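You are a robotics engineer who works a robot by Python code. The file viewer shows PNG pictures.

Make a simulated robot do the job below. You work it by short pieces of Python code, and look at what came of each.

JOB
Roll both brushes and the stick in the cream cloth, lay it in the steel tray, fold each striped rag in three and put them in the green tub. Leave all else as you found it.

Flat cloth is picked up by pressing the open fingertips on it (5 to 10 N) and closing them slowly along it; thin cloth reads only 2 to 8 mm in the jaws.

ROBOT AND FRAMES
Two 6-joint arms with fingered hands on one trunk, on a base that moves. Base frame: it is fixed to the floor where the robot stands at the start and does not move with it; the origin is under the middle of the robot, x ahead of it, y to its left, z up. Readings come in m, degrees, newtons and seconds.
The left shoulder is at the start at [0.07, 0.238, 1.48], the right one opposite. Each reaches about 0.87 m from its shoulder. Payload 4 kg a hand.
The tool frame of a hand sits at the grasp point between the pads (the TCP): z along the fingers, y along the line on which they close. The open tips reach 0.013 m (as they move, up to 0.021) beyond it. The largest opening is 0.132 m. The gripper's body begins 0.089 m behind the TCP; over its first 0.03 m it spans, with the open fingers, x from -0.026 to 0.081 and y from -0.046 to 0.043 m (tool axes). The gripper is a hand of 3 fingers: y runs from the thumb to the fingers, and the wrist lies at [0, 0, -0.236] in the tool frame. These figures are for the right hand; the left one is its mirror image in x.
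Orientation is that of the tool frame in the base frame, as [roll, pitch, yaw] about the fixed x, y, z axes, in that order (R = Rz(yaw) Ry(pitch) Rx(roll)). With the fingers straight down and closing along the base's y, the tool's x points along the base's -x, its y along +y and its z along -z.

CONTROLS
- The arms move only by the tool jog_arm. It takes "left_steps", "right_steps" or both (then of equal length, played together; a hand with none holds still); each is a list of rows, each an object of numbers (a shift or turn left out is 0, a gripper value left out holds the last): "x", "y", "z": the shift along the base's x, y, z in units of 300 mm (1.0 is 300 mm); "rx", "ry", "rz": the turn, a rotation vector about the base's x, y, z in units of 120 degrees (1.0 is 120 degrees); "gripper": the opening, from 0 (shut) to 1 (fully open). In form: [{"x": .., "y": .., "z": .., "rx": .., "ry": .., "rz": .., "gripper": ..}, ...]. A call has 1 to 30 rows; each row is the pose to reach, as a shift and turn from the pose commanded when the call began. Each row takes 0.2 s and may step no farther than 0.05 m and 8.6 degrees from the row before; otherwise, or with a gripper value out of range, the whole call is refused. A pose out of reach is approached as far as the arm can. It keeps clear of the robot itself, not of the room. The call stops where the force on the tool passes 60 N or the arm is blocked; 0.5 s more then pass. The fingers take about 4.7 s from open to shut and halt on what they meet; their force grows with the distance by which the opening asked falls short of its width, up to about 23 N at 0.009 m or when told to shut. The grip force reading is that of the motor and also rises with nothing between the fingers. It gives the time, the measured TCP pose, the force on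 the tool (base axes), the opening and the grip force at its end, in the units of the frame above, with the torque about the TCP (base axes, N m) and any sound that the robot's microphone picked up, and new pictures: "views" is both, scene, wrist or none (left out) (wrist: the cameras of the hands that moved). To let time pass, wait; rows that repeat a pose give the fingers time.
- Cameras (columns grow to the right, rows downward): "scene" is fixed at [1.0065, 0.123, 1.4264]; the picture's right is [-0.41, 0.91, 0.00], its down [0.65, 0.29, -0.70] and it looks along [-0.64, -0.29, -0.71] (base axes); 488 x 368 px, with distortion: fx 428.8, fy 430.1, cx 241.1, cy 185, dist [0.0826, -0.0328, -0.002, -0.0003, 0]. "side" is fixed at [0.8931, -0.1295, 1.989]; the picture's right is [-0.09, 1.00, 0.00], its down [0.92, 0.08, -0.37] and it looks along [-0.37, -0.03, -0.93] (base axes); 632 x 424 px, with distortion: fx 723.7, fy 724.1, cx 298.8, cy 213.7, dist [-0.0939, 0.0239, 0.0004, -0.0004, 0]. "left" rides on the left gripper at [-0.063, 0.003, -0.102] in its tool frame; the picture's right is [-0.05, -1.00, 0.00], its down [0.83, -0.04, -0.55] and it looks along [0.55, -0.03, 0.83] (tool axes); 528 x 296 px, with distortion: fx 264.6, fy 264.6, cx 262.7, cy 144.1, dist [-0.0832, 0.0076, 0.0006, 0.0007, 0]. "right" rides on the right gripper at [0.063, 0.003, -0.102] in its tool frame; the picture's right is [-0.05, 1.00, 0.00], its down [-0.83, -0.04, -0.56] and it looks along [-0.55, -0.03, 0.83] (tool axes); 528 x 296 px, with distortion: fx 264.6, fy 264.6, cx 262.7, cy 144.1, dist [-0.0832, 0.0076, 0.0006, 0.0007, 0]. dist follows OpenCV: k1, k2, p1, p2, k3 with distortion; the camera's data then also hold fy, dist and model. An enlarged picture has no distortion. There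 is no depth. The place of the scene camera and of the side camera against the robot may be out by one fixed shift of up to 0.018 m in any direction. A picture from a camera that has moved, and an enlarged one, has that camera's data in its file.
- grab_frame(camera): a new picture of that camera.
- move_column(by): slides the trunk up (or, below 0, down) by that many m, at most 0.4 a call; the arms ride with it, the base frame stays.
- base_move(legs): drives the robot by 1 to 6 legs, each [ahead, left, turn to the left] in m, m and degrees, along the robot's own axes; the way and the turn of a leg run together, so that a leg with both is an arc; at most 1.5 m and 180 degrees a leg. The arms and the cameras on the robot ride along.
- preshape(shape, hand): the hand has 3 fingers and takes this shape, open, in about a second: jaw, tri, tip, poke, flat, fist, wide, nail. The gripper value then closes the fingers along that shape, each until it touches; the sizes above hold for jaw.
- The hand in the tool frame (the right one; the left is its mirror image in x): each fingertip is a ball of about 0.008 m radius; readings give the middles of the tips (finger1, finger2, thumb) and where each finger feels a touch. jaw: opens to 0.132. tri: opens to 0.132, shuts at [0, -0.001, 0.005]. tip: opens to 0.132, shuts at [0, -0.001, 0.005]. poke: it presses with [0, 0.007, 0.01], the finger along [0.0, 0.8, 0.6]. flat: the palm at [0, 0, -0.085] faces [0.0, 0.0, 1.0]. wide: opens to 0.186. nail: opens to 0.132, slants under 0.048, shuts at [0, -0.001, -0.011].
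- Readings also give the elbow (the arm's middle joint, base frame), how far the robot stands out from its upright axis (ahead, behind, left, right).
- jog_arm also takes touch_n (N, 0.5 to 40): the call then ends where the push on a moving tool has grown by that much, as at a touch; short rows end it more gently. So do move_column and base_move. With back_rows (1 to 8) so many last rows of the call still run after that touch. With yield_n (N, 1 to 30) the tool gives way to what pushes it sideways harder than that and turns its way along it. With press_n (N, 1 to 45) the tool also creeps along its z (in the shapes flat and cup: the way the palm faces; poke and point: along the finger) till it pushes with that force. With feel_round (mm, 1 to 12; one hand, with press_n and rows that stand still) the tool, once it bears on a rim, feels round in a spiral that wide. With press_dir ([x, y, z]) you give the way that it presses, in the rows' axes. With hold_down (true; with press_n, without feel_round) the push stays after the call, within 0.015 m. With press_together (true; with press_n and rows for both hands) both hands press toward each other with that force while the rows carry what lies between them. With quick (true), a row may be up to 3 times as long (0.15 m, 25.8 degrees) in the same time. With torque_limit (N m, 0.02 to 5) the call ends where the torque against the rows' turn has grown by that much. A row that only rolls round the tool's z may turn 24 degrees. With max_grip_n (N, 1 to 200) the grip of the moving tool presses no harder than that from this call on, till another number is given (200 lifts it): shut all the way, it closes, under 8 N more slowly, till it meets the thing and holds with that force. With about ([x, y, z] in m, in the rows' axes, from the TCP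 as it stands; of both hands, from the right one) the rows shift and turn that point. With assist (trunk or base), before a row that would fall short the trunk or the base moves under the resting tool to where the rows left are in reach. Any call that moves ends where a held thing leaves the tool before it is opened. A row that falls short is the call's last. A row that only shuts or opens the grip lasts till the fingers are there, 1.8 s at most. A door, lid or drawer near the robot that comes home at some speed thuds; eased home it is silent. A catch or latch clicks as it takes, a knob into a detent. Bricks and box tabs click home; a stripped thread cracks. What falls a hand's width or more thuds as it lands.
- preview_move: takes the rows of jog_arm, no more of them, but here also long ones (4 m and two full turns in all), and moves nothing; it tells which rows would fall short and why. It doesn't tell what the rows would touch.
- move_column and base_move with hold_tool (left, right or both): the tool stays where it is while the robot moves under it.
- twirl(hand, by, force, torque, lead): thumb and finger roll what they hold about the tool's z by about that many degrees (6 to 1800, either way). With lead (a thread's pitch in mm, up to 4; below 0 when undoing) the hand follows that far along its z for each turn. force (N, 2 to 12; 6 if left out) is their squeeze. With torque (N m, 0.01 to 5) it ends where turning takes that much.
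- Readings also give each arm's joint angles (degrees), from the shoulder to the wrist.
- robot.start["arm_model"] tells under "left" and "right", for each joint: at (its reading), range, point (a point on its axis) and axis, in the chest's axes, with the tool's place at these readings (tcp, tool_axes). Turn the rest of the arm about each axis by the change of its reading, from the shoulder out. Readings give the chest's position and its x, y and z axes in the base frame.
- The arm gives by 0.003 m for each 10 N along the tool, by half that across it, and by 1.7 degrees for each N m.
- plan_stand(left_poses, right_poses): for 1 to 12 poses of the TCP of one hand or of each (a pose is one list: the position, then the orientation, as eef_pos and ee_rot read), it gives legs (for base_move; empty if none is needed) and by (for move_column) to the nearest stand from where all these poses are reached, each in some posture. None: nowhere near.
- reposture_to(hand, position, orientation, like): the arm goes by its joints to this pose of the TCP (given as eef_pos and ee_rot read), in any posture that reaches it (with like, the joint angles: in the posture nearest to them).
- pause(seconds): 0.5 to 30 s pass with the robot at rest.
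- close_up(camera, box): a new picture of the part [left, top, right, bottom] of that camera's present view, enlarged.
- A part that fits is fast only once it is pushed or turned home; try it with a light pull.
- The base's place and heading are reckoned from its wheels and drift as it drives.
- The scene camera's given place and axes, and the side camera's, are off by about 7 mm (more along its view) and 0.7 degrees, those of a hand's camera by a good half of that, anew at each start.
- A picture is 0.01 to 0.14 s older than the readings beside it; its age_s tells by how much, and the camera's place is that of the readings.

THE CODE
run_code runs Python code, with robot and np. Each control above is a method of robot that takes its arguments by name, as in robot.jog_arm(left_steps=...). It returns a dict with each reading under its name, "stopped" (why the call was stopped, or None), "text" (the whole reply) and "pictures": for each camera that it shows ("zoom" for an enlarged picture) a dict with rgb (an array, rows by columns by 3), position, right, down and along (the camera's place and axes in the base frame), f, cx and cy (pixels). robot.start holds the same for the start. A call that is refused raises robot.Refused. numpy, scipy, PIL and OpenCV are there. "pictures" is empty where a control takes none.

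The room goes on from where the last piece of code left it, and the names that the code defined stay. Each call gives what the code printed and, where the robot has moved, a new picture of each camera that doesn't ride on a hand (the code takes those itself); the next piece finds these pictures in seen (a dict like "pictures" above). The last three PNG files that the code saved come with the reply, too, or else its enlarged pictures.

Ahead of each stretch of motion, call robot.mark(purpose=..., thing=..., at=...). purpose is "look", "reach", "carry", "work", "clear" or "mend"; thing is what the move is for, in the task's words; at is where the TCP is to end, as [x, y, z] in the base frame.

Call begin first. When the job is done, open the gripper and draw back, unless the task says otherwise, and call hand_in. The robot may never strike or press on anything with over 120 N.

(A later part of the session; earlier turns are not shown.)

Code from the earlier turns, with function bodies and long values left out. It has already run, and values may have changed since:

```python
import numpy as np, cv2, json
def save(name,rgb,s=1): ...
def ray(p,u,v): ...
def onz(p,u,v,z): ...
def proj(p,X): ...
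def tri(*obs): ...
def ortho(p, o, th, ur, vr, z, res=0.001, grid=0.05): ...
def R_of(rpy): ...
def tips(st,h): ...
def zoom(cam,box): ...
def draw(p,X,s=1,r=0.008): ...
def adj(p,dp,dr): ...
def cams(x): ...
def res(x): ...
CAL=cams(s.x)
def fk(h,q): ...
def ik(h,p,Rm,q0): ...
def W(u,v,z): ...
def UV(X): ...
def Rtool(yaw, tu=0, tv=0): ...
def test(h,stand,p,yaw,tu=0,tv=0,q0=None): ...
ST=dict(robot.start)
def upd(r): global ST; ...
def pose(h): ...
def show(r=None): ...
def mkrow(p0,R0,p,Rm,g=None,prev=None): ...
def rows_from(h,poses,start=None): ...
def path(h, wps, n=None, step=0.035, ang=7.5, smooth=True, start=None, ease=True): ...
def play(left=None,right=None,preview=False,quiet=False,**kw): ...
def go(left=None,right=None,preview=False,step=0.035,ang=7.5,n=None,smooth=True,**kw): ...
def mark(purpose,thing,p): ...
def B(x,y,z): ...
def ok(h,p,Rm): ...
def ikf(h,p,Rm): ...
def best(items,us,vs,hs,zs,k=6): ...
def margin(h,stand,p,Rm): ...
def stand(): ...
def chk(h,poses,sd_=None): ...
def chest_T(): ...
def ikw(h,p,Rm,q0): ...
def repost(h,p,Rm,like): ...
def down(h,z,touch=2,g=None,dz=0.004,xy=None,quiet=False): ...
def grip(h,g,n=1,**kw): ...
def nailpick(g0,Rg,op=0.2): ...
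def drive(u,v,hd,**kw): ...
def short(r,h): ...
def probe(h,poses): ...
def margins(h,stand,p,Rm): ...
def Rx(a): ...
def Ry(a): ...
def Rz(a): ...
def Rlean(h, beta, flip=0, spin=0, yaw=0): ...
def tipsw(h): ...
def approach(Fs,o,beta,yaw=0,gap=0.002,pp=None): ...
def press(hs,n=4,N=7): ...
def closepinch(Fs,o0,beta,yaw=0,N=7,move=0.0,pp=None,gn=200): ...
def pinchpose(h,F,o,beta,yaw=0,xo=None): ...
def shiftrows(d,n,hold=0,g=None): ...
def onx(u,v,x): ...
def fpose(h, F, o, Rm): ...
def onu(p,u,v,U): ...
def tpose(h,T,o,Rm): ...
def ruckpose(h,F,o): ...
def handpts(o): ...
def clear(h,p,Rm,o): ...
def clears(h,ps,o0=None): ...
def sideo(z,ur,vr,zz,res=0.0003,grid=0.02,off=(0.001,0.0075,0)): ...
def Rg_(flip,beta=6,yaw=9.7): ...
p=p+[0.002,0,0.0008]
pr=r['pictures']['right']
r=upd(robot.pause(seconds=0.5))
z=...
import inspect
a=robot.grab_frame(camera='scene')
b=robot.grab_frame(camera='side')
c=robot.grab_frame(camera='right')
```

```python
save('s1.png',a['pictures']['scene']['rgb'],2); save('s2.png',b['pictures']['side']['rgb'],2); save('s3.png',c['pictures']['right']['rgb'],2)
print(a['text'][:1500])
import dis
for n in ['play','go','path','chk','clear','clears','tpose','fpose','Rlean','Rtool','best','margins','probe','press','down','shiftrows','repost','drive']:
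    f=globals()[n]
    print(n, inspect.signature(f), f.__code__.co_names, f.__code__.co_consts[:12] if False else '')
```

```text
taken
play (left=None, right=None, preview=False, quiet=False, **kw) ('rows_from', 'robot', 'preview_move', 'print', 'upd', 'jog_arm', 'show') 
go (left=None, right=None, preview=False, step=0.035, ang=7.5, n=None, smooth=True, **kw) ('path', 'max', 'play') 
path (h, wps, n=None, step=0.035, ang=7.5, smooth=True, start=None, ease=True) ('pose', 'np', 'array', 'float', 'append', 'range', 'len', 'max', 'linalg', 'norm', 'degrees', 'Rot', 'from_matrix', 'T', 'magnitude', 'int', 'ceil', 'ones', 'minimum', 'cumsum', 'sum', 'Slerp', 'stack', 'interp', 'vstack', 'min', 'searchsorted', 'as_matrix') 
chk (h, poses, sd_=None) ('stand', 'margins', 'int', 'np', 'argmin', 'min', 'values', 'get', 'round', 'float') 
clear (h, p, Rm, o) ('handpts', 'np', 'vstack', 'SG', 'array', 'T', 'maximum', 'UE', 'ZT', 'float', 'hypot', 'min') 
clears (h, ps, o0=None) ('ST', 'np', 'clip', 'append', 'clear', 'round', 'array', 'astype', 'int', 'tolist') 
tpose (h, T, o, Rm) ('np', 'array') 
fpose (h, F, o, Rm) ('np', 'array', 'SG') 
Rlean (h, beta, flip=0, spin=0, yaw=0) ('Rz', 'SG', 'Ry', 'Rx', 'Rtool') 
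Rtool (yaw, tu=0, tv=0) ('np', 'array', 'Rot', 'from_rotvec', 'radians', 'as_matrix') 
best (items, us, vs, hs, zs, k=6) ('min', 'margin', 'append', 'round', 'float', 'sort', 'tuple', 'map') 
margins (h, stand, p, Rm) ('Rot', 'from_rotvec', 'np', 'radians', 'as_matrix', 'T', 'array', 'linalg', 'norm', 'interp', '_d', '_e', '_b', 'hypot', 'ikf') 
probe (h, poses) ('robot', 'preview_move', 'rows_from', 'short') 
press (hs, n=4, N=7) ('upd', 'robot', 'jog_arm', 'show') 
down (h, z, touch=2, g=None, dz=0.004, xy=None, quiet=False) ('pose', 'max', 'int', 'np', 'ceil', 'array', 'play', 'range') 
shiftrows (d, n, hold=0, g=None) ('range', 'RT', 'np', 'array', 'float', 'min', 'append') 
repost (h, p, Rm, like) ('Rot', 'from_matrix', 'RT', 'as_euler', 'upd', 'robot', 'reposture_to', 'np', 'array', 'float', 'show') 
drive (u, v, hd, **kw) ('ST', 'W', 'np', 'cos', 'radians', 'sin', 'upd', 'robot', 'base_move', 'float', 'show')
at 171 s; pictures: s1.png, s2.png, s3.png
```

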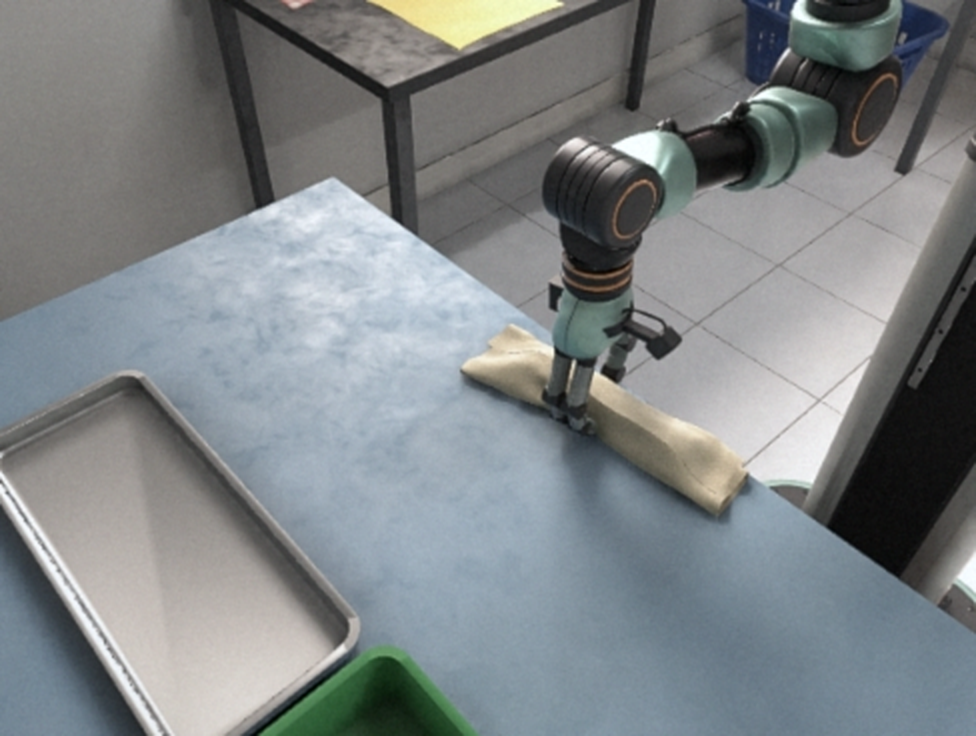

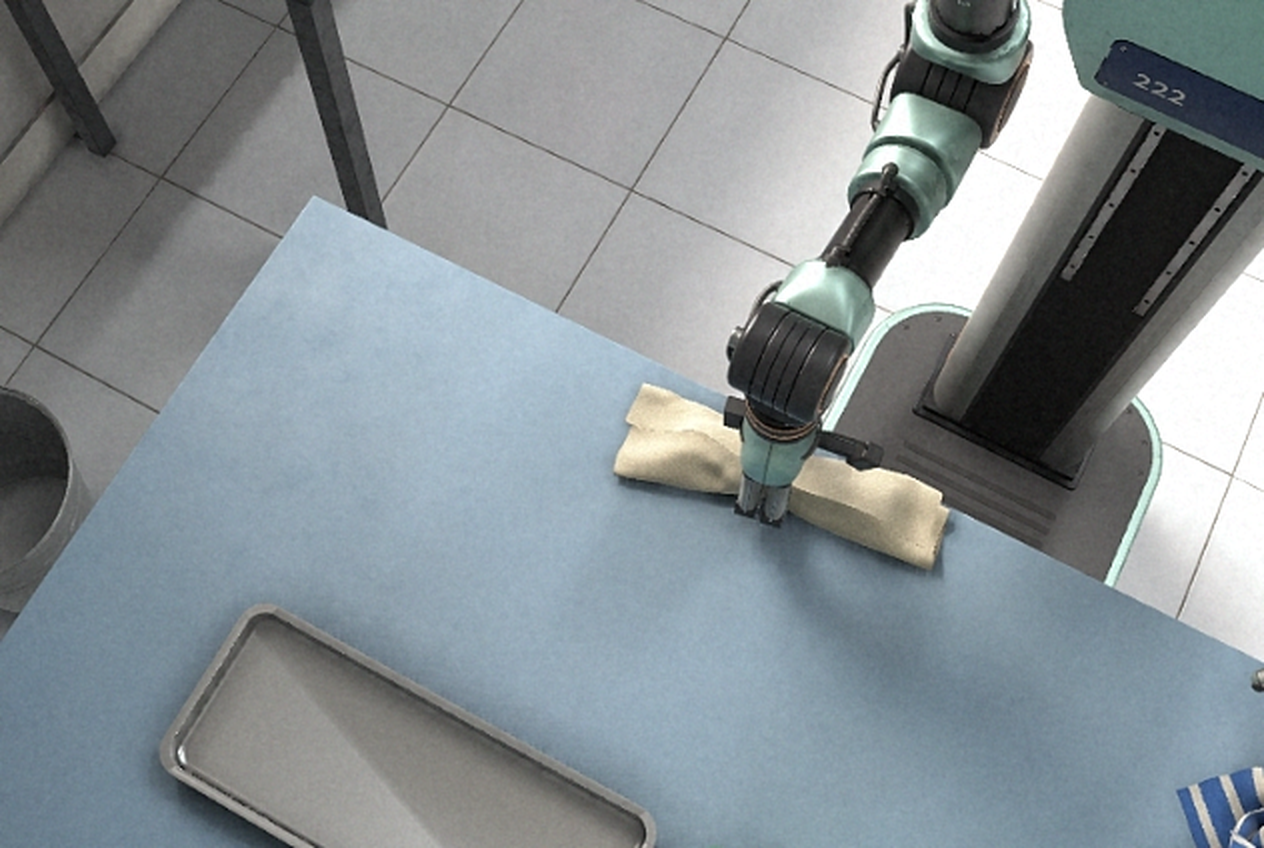

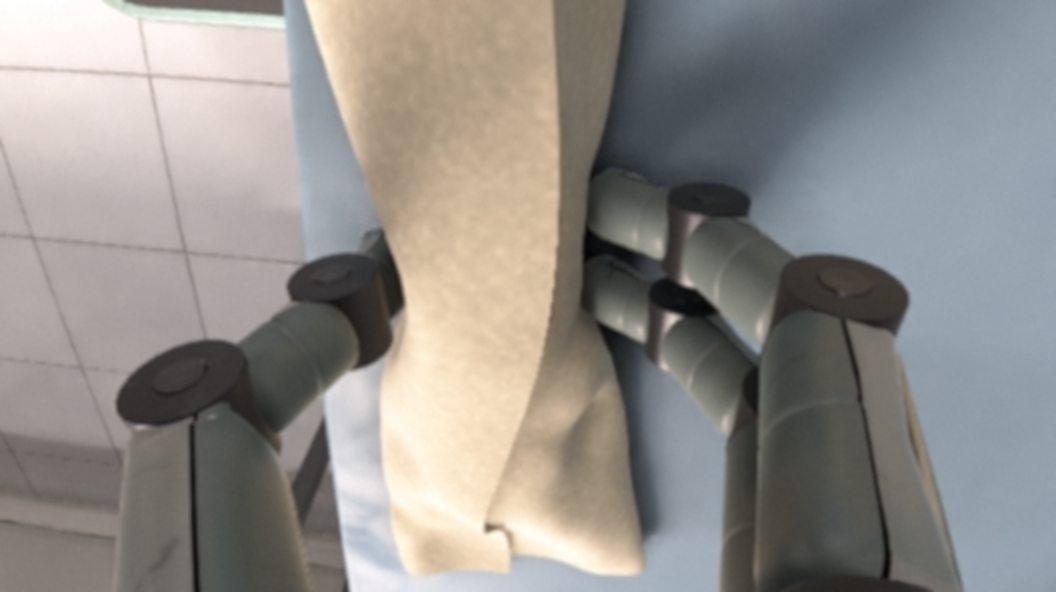

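```python
p0,R0=pose('right')
def mk(fl,z,u=0.43,v=0.17,b=0,y=0): return (np.array([u,v,z]),Rg_(fl,b,y),0.0)
for (b,y) in [(4,3),(0,0),(2,0),(-4,0)]:
    wps=[(p0+[0,0,0.015],R0,0.0),mk(-20,0.825,0.428,0.178,4,7),mk(-45,0.84,0.435,0.172,b,y),mk(-70,0.86,0.44,0.17,b,y),mk(-90,0.875,0.445,0.17,b,y),mk(-110,0.89,0.45,0.17,b,y),mk(-120,0.90,0.45,0.17,b,y)]
    ps=path('right',wps,step=0.02,ang=7)
    print(b,y,len(ps),clears('right',ps,0.033))
    print(chk('right',ps))
    r=play(right=ps,preview=True)
```

```text
4 3 20 [11, 18, 21, 25, 28, 33, 36, 40, 44, 47, 46, 45, 44, 44, 44, 43, 37, 28, 21, 18]
(0.025, 'abd', 0)
right hand would fall short: row 13, 14, 15, 16, 17, 18, 19, 20 (row 13: the arm can't take that pose from this posture; short by 0.006 m and 8.0 degrees; another posture of the arm reaches the last pose; with assist the robot looks for a place from which the rows are in reach)
right fingertips at the last pose, as now bent (base frame): [[0.478, -0.009, 0.921], [0.473, -0.033, 0.92], [0.499, -0.03, 0.874]]
0 0 20 [11, 18, 21, 25, 28, 32, 36, 39, 43, 47, 46, 45, 44, 44, 44, 44, 37, 29, 21, 18]
(-0.001, 'abd', 8)
right hand would fall short: row 13, 14, 15, 16, 17, 18, 19, 20 (row 13: the arm can't take that pose from this posture; short by 0.007 m and 9.0 degrees; another posture of the arm reaches the last pose; with assist the robot looks for a place from which the rows are in reach)
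right fingertips at the last pose, as now bent (base frame): [[0.479, -0.01, 0.921], [0.471, -0.033, 0.92], [0.499, -0.031, 0.874]]
2 0 20 [11, 18, 21, 25, 28, 32, 36, 39, 44, 47, 46, 45, 44, 44, 44, 44, 37, 29, 21, 18]
(0.02, 'abd', 7)
right hand would fall short: row 13, 14, 15, 16, 17, 18, 19, 20 (row 13: the arm can't take that pose from this posture; short by 0.007 m and 8.0 degrees; another posture of the arm reaches the last pose; with assist the robot looks for a place from which the rows are in reach)
right fingertips at the last pose, as now bent (base frame): [[0.479, -0.01, 0.921], [0.472, -0.033, 0.92], [0.499, -0.031, 0.874]]
-4 0 20 [11, 18, 21, 25, 28, 32, 35, 39, 43, 47, 46, 45, 44, 44, 44, 44, 38, 29, 21, 18]
(-0.043, 'abd', 8)
right hand would fall short: row 7, 8, 9, 10, 11, 12, 13, 14, 15, 16, 17, 18, 19, 20 (row 7: the arm would meet the robot's body; short by 0.003 m and 5.0 degrees; another posture of the arm reaches the last pose; with assist the robot looks for a place from which the rows are in reach)
right fingertips at the last pose, as now bent (base frame): [[0.48, -0.01, 0.921], [0.471, -0.033, 0.919], [0.499, -0.032, 0.874]]
at 175 s; pictures: scene, side
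```

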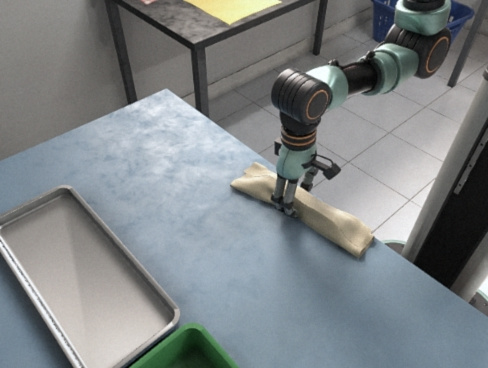

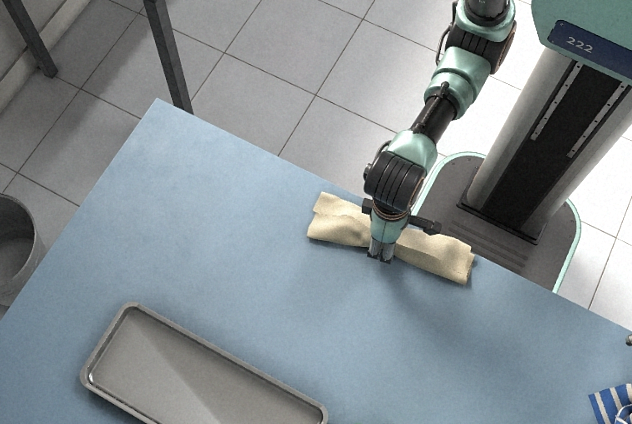

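```python
for j in robot.start['arm_model']['right']['joints'] if 'joints' in robot.start['arm_model']['right'] else robot.start['arm_model']['right']: print(j)
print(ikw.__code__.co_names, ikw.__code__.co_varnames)
q=np.array([-14,-5,0,115,-1,-102,-11.])
wps=[(p0+[0,0,0.015],R0,0.0),mk(-20,0.825,0.428,0.178,4,7),mk(-45,0.84,0.435,0.172,4,3),mk(-70,0.86,0.44,0.17,4,3),mk(-90,0.875,0.445,0.17,4,3),mk(-110,0.89,0.45,0.17,4,3),mk(-120,0.90,0.45,0.17,4,3)]
ps=path('right',wps,step=0.02,ang=7)
for P in ps:
    o=ikw('right',P[0],P[1],q); 
    print(o)
    q=o[0] if isinstance(o,tuple) else o
```

```text
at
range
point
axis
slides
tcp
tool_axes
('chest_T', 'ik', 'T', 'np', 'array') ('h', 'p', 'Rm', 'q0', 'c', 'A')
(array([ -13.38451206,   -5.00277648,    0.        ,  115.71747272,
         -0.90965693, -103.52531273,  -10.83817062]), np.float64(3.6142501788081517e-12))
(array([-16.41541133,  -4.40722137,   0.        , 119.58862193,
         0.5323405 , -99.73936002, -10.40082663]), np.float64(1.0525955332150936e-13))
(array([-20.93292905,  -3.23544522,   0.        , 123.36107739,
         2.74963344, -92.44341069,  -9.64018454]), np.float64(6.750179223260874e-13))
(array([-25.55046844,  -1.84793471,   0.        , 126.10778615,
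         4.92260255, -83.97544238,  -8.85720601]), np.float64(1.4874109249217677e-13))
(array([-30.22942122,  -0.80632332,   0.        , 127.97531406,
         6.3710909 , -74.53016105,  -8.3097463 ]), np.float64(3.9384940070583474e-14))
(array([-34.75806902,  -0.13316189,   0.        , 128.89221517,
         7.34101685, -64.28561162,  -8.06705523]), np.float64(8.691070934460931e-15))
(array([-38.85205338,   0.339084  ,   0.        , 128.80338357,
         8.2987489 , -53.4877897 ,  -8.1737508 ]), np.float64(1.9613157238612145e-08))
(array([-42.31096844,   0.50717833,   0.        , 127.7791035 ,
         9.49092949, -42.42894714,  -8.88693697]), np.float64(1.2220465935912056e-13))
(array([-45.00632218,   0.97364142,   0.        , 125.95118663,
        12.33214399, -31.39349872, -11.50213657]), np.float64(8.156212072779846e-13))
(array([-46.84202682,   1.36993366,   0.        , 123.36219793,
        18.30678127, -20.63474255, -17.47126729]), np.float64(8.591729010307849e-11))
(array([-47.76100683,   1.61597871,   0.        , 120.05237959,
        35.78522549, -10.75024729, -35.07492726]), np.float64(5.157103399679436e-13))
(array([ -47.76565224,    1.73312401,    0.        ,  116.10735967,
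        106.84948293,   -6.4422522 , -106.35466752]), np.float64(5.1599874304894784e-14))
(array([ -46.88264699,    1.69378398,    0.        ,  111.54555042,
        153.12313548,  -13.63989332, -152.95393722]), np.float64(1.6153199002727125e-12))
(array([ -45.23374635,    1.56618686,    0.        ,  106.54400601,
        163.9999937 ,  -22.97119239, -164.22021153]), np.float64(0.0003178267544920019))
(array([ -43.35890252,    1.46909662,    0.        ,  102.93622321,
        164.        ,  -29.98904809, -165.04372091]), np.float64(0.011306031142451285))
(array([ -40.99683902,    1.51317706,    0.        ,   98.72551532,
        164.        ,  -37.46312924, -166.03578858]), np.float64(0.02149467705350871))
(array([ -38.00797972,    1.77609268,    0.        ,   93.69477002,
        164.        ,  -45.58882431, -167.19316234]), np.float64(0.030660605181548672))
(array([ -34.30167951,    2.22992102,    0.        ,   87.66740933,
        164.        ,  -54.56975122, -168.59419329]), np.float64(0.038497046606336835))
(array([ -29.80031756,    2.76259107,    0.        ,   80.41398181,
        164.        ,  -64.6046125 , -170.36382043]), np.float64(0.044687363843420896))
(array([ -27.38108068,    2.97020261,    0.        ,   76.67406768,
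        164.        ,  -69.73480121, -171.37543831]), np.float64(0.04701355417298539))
at 175 s; pictures: none, as the robot has not moved
```

```python
def trial(b,y,v=0.17,fl=-120,pr=False):
    wps=[(p0+[0,0,0.015],R0,0.0),mk(-20,0.825,0.428,(v+0.1828)/2,(b+6)/2,(y+9.7)/2),mk(-45,0.84,0.435,v,b,y),mk(-70,0.86,0.44,v,b,y),mk(-90,0.875,0.445,v,b,y),mk(-110,0.89,0.45,v,b,y),mk(fl,0.90,0.45,v,b,y)]
    ps=path('right',wps,step=0.02,ang=7)
    q=np.array([-14,-5,0,115,-1,-102,-11.]); Q=[]
    for P in ps:
        q,e=ikw('right',P[0],P[1],q); Q.append(np.r_[q,e])
    Q=np.array(Q)
    r=robot.preview_move(right_steps=rows_from('right',ps))
    print(b,y,v,'q5',Q[:,4].round().astype(int).tolist(),'q6end',Q[-1,5].round(),'err',Q[:,7].max().round(3),chk('right',ps),min(clears('right',ps,0.033)),r['text'][:150])
    return ps
for b,y,v in [(0,0,0.15),(1,0,0.15),(-1,0,0.15),(0,-2,0.14),(0,-4,0.13),(6,9.7,0.18),(8,12,0.18),(10,15,0.18)]:
    trial(b,y,v)
```

```text
0 0 0.15 q5 [-1, 1, 3, 4, 5, 4, 2, 1, 0, 1, 2, -15, -2, -1, -1, -1, 0, 0, 0, 0] q6end 74.0 err 0.0 (0.025, 'ring', 5) 11 every row is in reach
right fingertips at the last pose, as now bent (base frame): [[0.471, -0.028, 0.921], [0.463, -0.051, 0.92], [0.491, -0.05, 0.87
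1 0 0.15 q5 [-1, 1, 3, 5, 6, 5, 4, 2, 2, 3, 5, -30, -4, -2, -2, -1, -1, -1, -1, -1] q6end 74.0 err 0.0 (0.025, 'ring', 5) 11 right hand would fall short: row 13, 14, 15, 16, 17, 18, 19, 20 (row 13: the arm can't take that pose from this posture; short by 0.007 m and 9.0 degr
-1 0 0.15 q5 [-1, 0, 2, 4, 4, 2, 1, -1, -1, -1, -1, 5, 0, 0, 0, 0, 0, 0, 0, 0] q6end 74.0 err 0.0 (0.025, 'ring', 5) 11 every row is in reach
right fingertips at the last pose, as now bent (base frame): [[0.471, -0.028, 0.921], [0.463, -0.051, 0.92], [0.491, -0.05, 0.87
0 -2 0.14 q5 [-1, 1, 3, 5, 5, 4, 2, -1, -3, -5, -10, -118, -164, -164, -164, -164, -164, -164, -164, -164] q6end -67.0 err 0.069 (0.025, 'ring', 5) 11 right hand would fall short: row 13, 14, 15, 16, 17, 18, 19, 20 (row 13: the arm can't take that pose from this posture; short by 0.007 m and 9.0 degr
0 -4 0.13 q5 [-1, 1, 4, 6, 6, 4, 1, -2, -5, -9, -20, -97, -160, -164, -164, -164, -164, -164, -164, -164] q6end -68.0 err 0.058 (0.025, 'ring', 6) 11 right hand would fall short: row 13, 14, 15, 16, 17, 18, 19, 20 (row 13: the arm can't take that pose from this posture; short by 0.007 m and 9.0 degr
6 9.7 0.18 q5 [-1, 2, 6, 10, 13, 15, 18, 22, 28, 44, 82, 129, 149, 158, 162, 164, 164, 164, 164] q6end -74.0 err 0.02 (0.024, 'abd', 0) 11 right hand would fall short: row 17, 18, 19 (row 17: joint 4 at its end (1 is at the shoulder); short by 0.007 m and 8.0 degrees; another posture of t
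8 12 0.18 q5 [-1, 2, 7, 12, 15, 19, 22, 26, 32, 42, 65, 105, 135, 149, 156, 160, 163, 164, 164, 164] q6end -75.0 err 0.008 (0.024, 'abd', 0) 11 right hand would fall short: row 19, 20 (row 19: joint 4 at its end (1 is at the shoulder); short by 0.006 m and 6.0 degrees; another posture of the a
10 15 0.18 q5 [-1, 3, 8, 14, 19, 23, 28, 33, 39, 51, 74, 107, 132, 146, 153, 157, 160, 161, 163, 163] q6end -77.0 err 0.0 (0.024, 'abd', 0) 11 every row is in reach
right fingertips at the last pose, as now bent (base frame): [[0.478, -0.001, 0.92], [0.48, -0.025, 0.921], [0.504, -0.017, 0.87
at 180 s; pictures: scene, side
```

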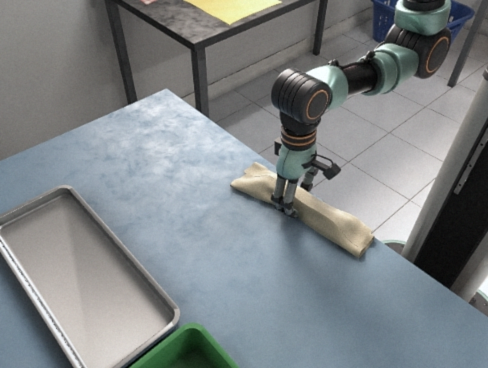

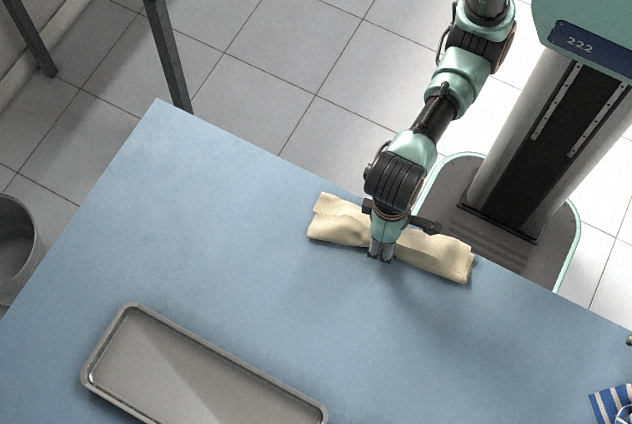

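```python
PS=trial(-0.7,0,0.15)
mark('work','cream cloth roll',PS[-1][0])
r=play(right=PS[:5],views='wrist')
save('s3.png',r['pictures']['right']['rgb'],2)
z=zoom('scene',[210,120,400,270]); save('s1.png',z['rgb'],1)
z=zoom('side',[280,150,500,310]); save('s2.png',z['rgb'],1)
```

```text
-0.7 0 0.15 q5 [-1, 0, 2, 4, 4, 3, 1, 0, -1, -1, 0, -2, 0, 0, 0, 0, 0, 0, 0, 0] q6end 74.0 err 0.0 (0.025, 'ring', 5) 11 every row is in reach
right fingertips at the last pose, as now bent (base frame): [[0.471, -0.028, 0.921], [0.463, -0.051, 0.92], [0.491, -0.05, 0.87
left uvz [0.3605 0.6003 0.8998] z [ 0.23 -0.42 -0.88] y [0.97 0.   0.26] open 0.1318 gf 0.1 F [1.6 0.5 1.5] q [-43.2, 54.9, 0.0, 140.6, 48.9, -57.0, 32.3]
right uvz [0.4298 0.1639 0.827 ] z [ 0.41  0.06 -0.91] y [0.91 0.07 0.41] open 0.0229 gf 8.2 F [-0.2  0.7 -0.9] q [-31.0, -0.9, 0.0, 128.7, 3.3, -73.7, -5.7]
t 182.4 stopped None chest [0.087 0.385 1.32 ] base [0.234, 0.3191, -23.7]
  | right joints allow a turn about the tool's z of: [170.0, -160.0]
at 183 s; pictures: scene, side, s3.png, s1.png, s2.png
```

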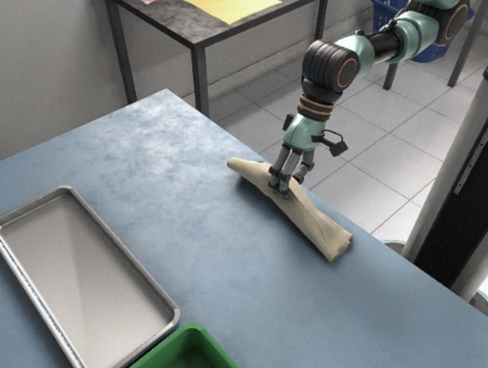

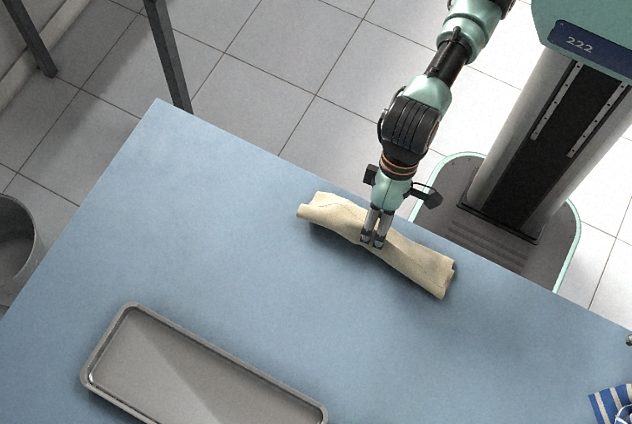

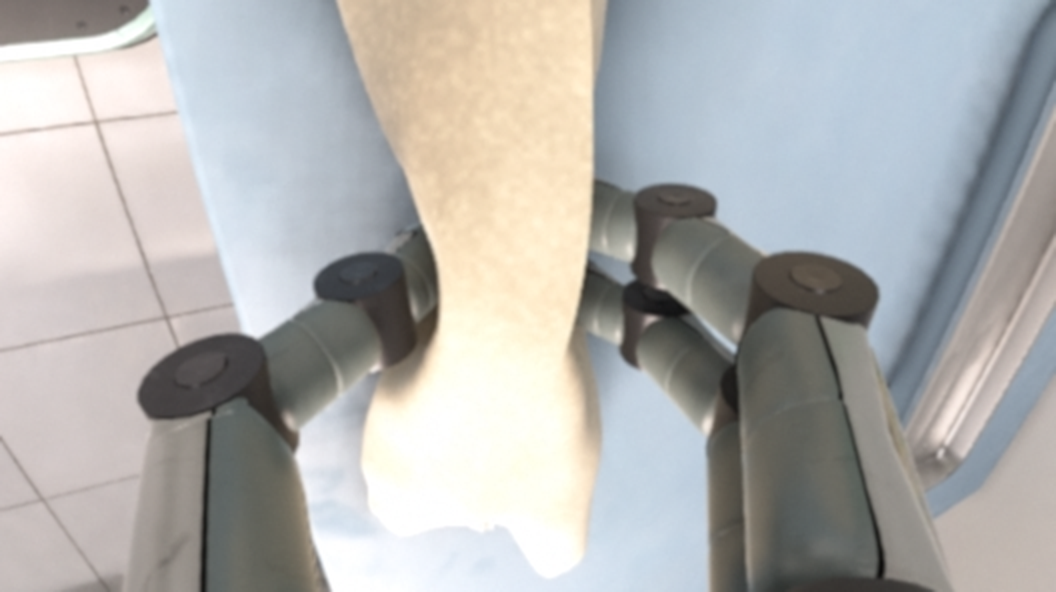

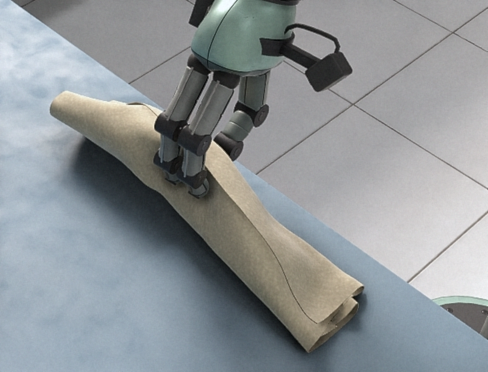

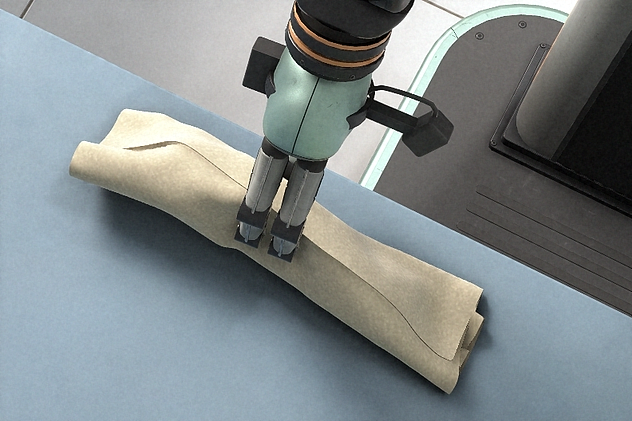

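```python
print(r['text'][:2500])
za=zoom('scene',[290,195,380,270]); zb=zoom('side',[395,225,485,305])
zc=zoom('scene',[220,140,310,215])
save('s1.png',za['rgb'],2); save('s2.png',zb['rgb'],2); save('s3.png',zc['rgb'],2)
print(za['rgb'].shape, zb['rgb'].shape)
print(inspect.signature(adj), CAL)
```

```text
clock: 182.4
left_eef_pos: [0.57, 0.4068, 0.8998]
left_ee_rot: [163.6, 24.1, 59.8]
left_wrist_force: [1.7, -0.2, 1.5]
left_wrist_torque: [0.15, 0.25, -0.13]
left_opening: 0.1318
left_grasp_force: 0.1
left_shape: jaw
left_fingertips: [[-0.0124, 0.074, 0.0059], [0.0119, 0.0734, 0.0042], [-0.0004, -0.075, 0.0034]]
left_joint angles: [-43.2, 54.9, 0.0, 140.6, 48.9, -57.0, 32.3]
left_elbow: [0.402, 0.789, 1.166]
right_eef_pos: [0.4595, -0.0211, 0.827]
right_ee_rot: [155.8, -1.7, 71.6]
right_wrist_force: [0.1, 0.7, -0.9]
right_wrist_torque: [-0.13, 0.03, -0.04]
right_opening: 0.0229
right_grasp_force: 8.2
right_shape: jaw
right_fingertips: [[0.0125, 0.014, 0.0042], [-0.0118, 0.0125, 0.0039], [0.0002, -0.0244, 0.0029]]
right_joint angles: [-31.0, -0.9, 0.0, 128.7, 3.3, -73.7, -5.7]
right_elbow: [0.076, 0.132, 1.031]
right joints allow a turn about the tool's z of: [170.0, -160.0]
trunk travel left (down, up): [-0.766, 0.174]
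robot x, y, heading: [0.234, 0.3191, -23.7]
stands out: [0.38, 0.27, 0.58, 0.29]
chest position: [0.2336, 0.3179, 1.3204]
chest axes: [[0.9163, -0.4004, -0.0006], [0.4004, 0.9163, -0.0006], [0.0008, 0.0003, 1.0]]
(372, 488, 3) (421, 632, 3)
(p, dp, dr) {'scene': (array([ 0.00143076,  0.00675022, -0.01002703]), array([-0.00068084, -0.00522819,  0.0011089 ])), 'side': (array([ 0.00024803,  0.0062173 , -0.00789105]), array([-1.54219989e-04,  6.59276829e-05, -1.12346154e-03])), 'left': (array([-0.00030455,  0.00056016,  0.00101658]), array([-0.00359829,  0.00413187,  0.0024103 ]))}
at 183 s; pictures: s1.png, s2.png, s3.png
```

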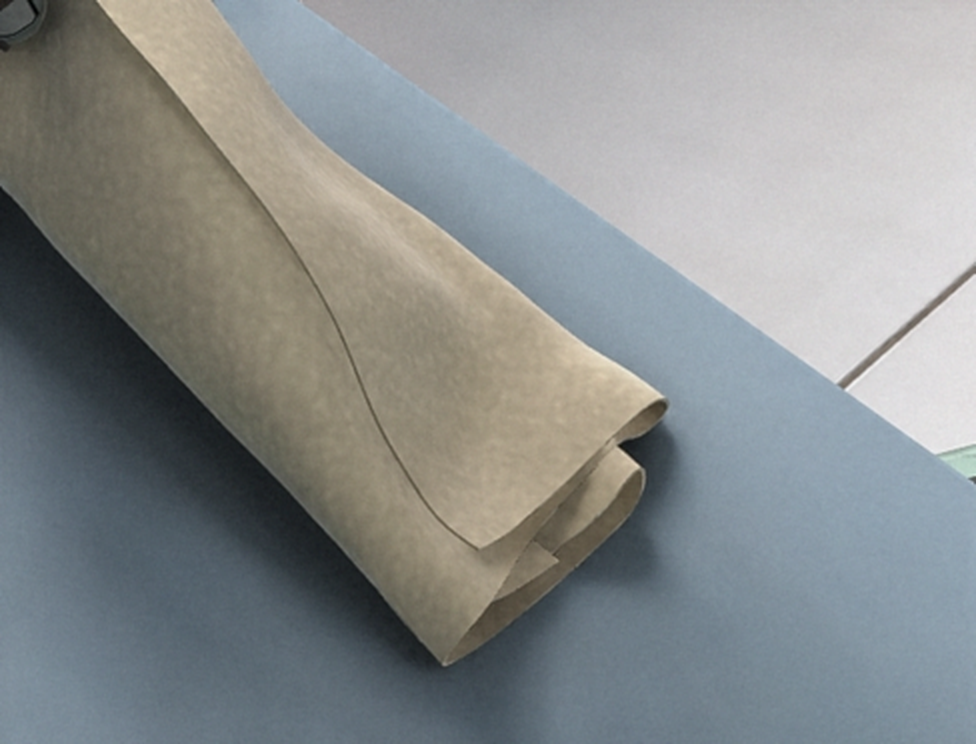

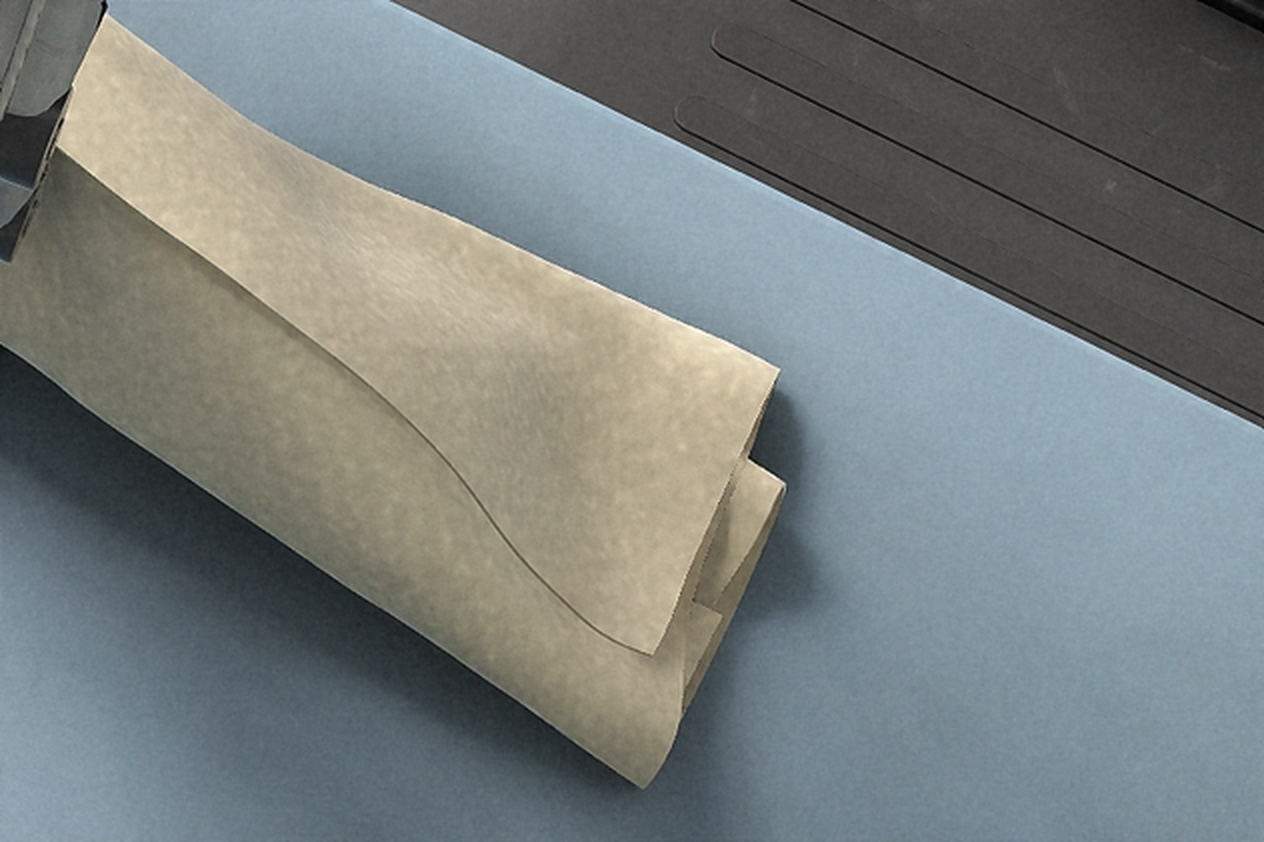

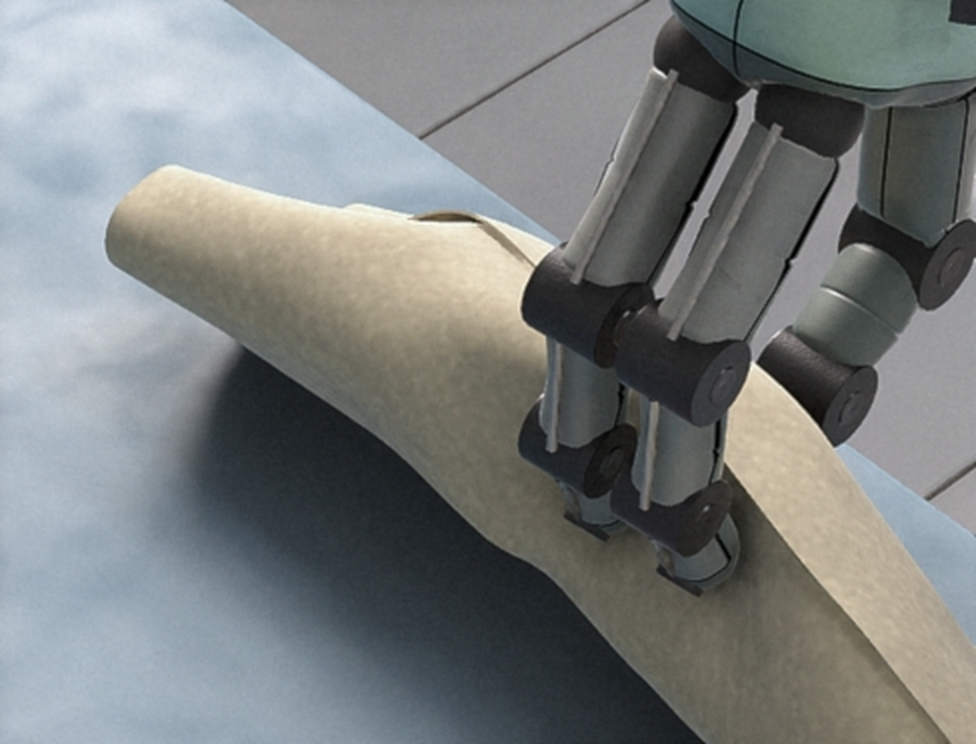

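```python
b,y,v=-0.7,0,0.15
wps=[mk(-45,0.835,0.435,v,b,y),mk(-70,0.848,0.44,v,b,y),mk(-90,0.856,0.445,v,b,y),mk(-105,0.878,0.45,v,b,y)]
ps=path('right',wps,step=0.02,ang=6.5)
print(len(ps),clears('right',ps,0.023))
rr=robot.preview_move(right_steps=rows_from('right',ps)); print(rr['text'][:200])
if 'every row' in rr['text']:
    r=play(right=ps,views='wrist',max_grip_n=12)
    save('s3.png',r['pictures']['right']['rgb'],2)
    z=zoom('scene',[200,100,410,260]); save('s1.png',z['rgb'],2)
    z=zoom('side',[280,140,500,300]); save('s2.png',z['rgb'],2)
```

```text
14 [26, 28, 31, 35, 38, 38, 36, 33, 30, 27, 26, 29, 28, 27]
every row is in reach
right fingertips at the last pose, as now bent (base frame): [[0.477, -0.031, 0.892], [0.468, -0.053, 0.891], [0.48, -0.045, 0.855]]
left uvz [0.3602 0.6004 0.8998] z [ 0.23 -0.42 -0.88] y [0.97 0.   0.26] open 0.1318 gf 0.0 F [1.3 0.8 1.2] q [-43.2, 54.9, 0.0, 140.6, 48.9, -57.0, 32.3]
right uvz [0.4493 0.1499 0.8779] z [ 0.97 -0.01  0.26] y [-0.26 -0.    0.97] open 0.0022 gf 11.5 F [-1.2  0.5 -1.8] q [-35.2, -0.9, 0.0, 85.7, -0.1, 54.3, -0.3]
t 186.0 stopped None chest [0.087 0.385 1.32 ] base [0.2341, 0.3191, -23.7]
  | right joints allow a turn about the tool's z of: [170.0, -170.0]
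at 186 s; pictures: scene, side, s3.png, s1.png, s2.png
```

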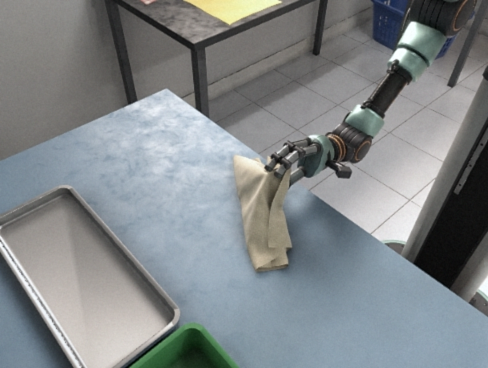

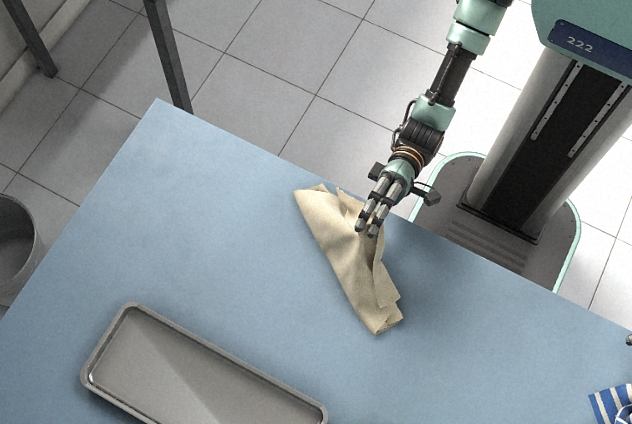

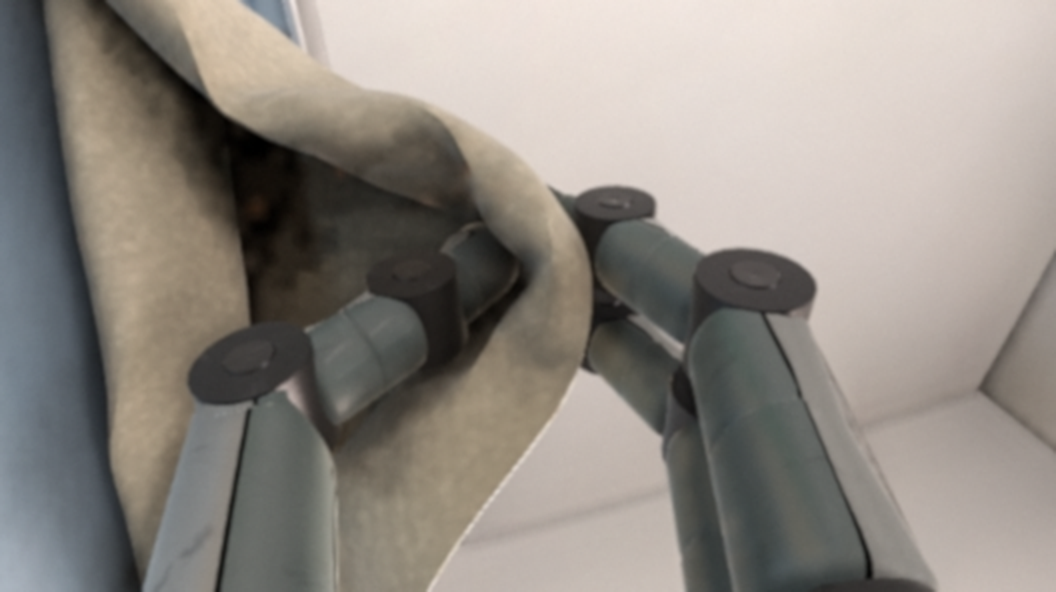

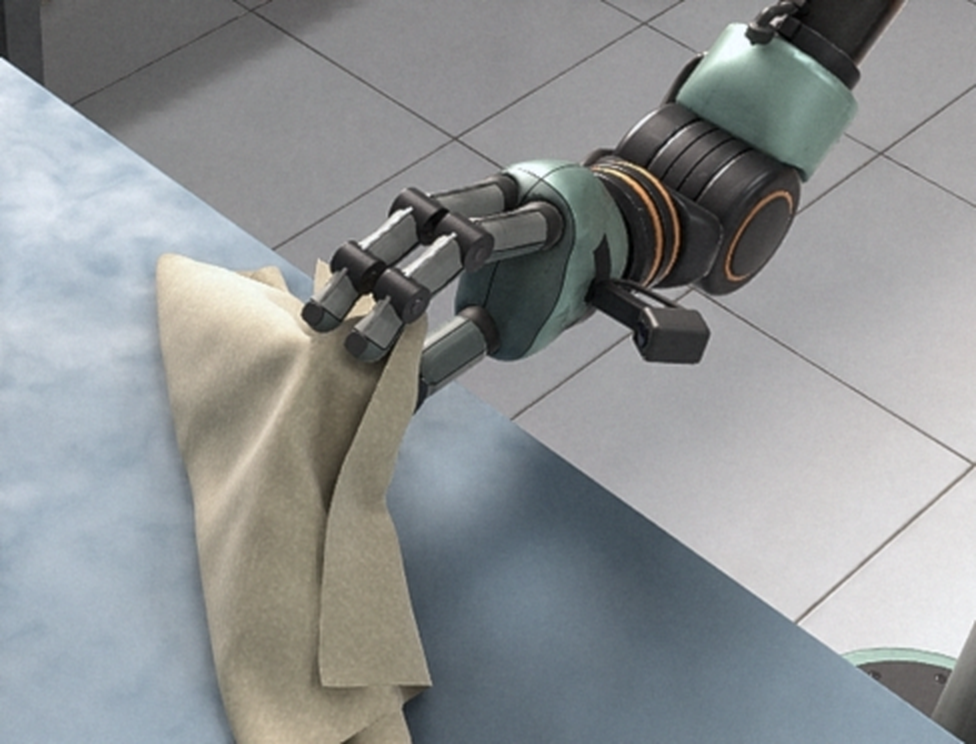

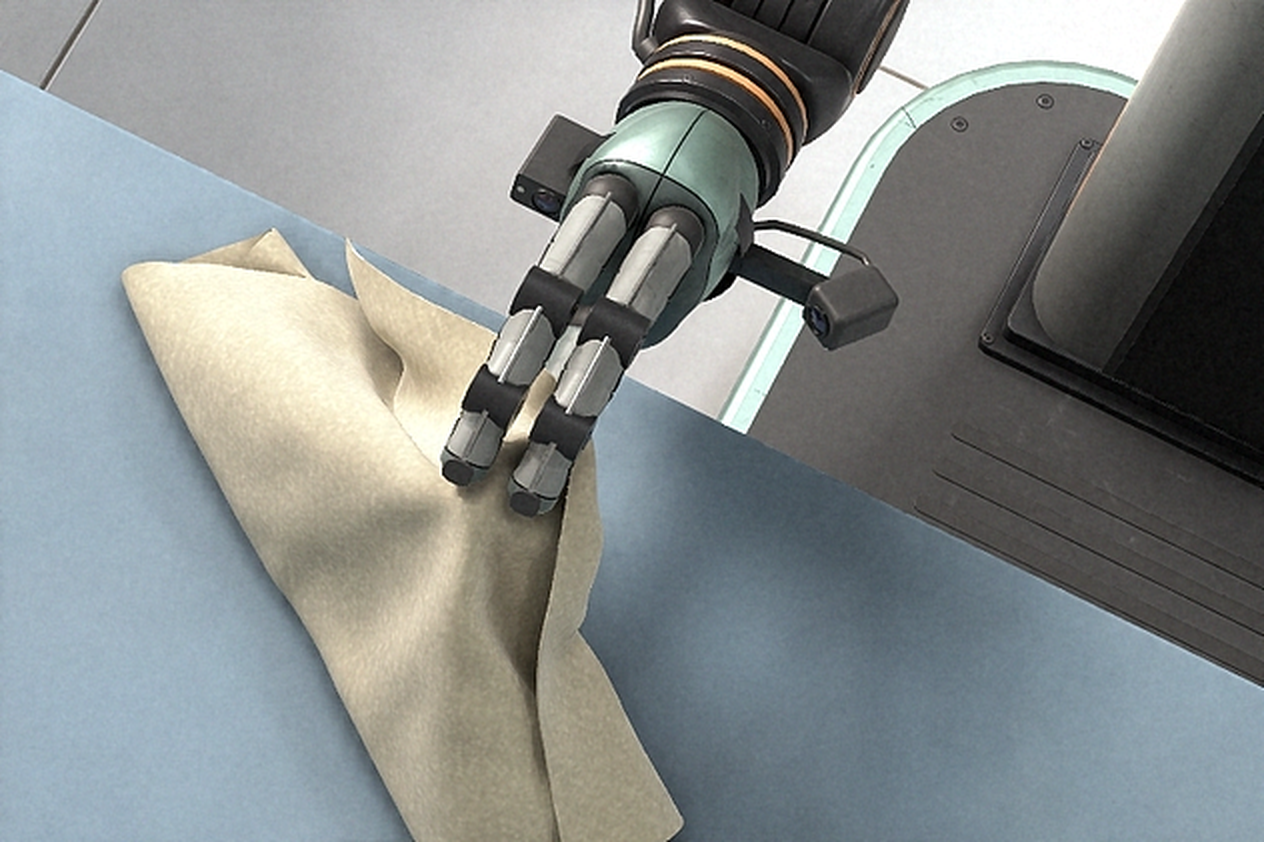

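```python
print(r['text'][:200]); print([l for l in r['text'].split('\n') if 'sound' in l or 'touch' in l])
za=zoom('scene',[200,140,380,276]); zb=zoom('side',[250,165,500,340]); zc=zoom('right',[0,0,330,296])
save('s1.png',za['rgb'],2); save('s2.png',zb['rgb'],2)
im=zc['rgb'].astype(float)/255; save('s3.png',(255*im**0.55).astype(np.uint8),3)
print(zc['rgb'].shape)
```

```text
clock: 186.0
left_eef_pos: [0.5697, 0.407, 0.8998]
left_ee_rot: [163.6, 24.2, 59.8]
left_wrist_force: [1.5, 0.2, 1.2]
left_wrist_torque: [0.07, 0.23, -0.12]
left_opening: 0.1318
left_grasp_force: 0.0

[]
(296, 528, 3)
at 186 s; pictures: s1.png, s2.png, s3.png
```

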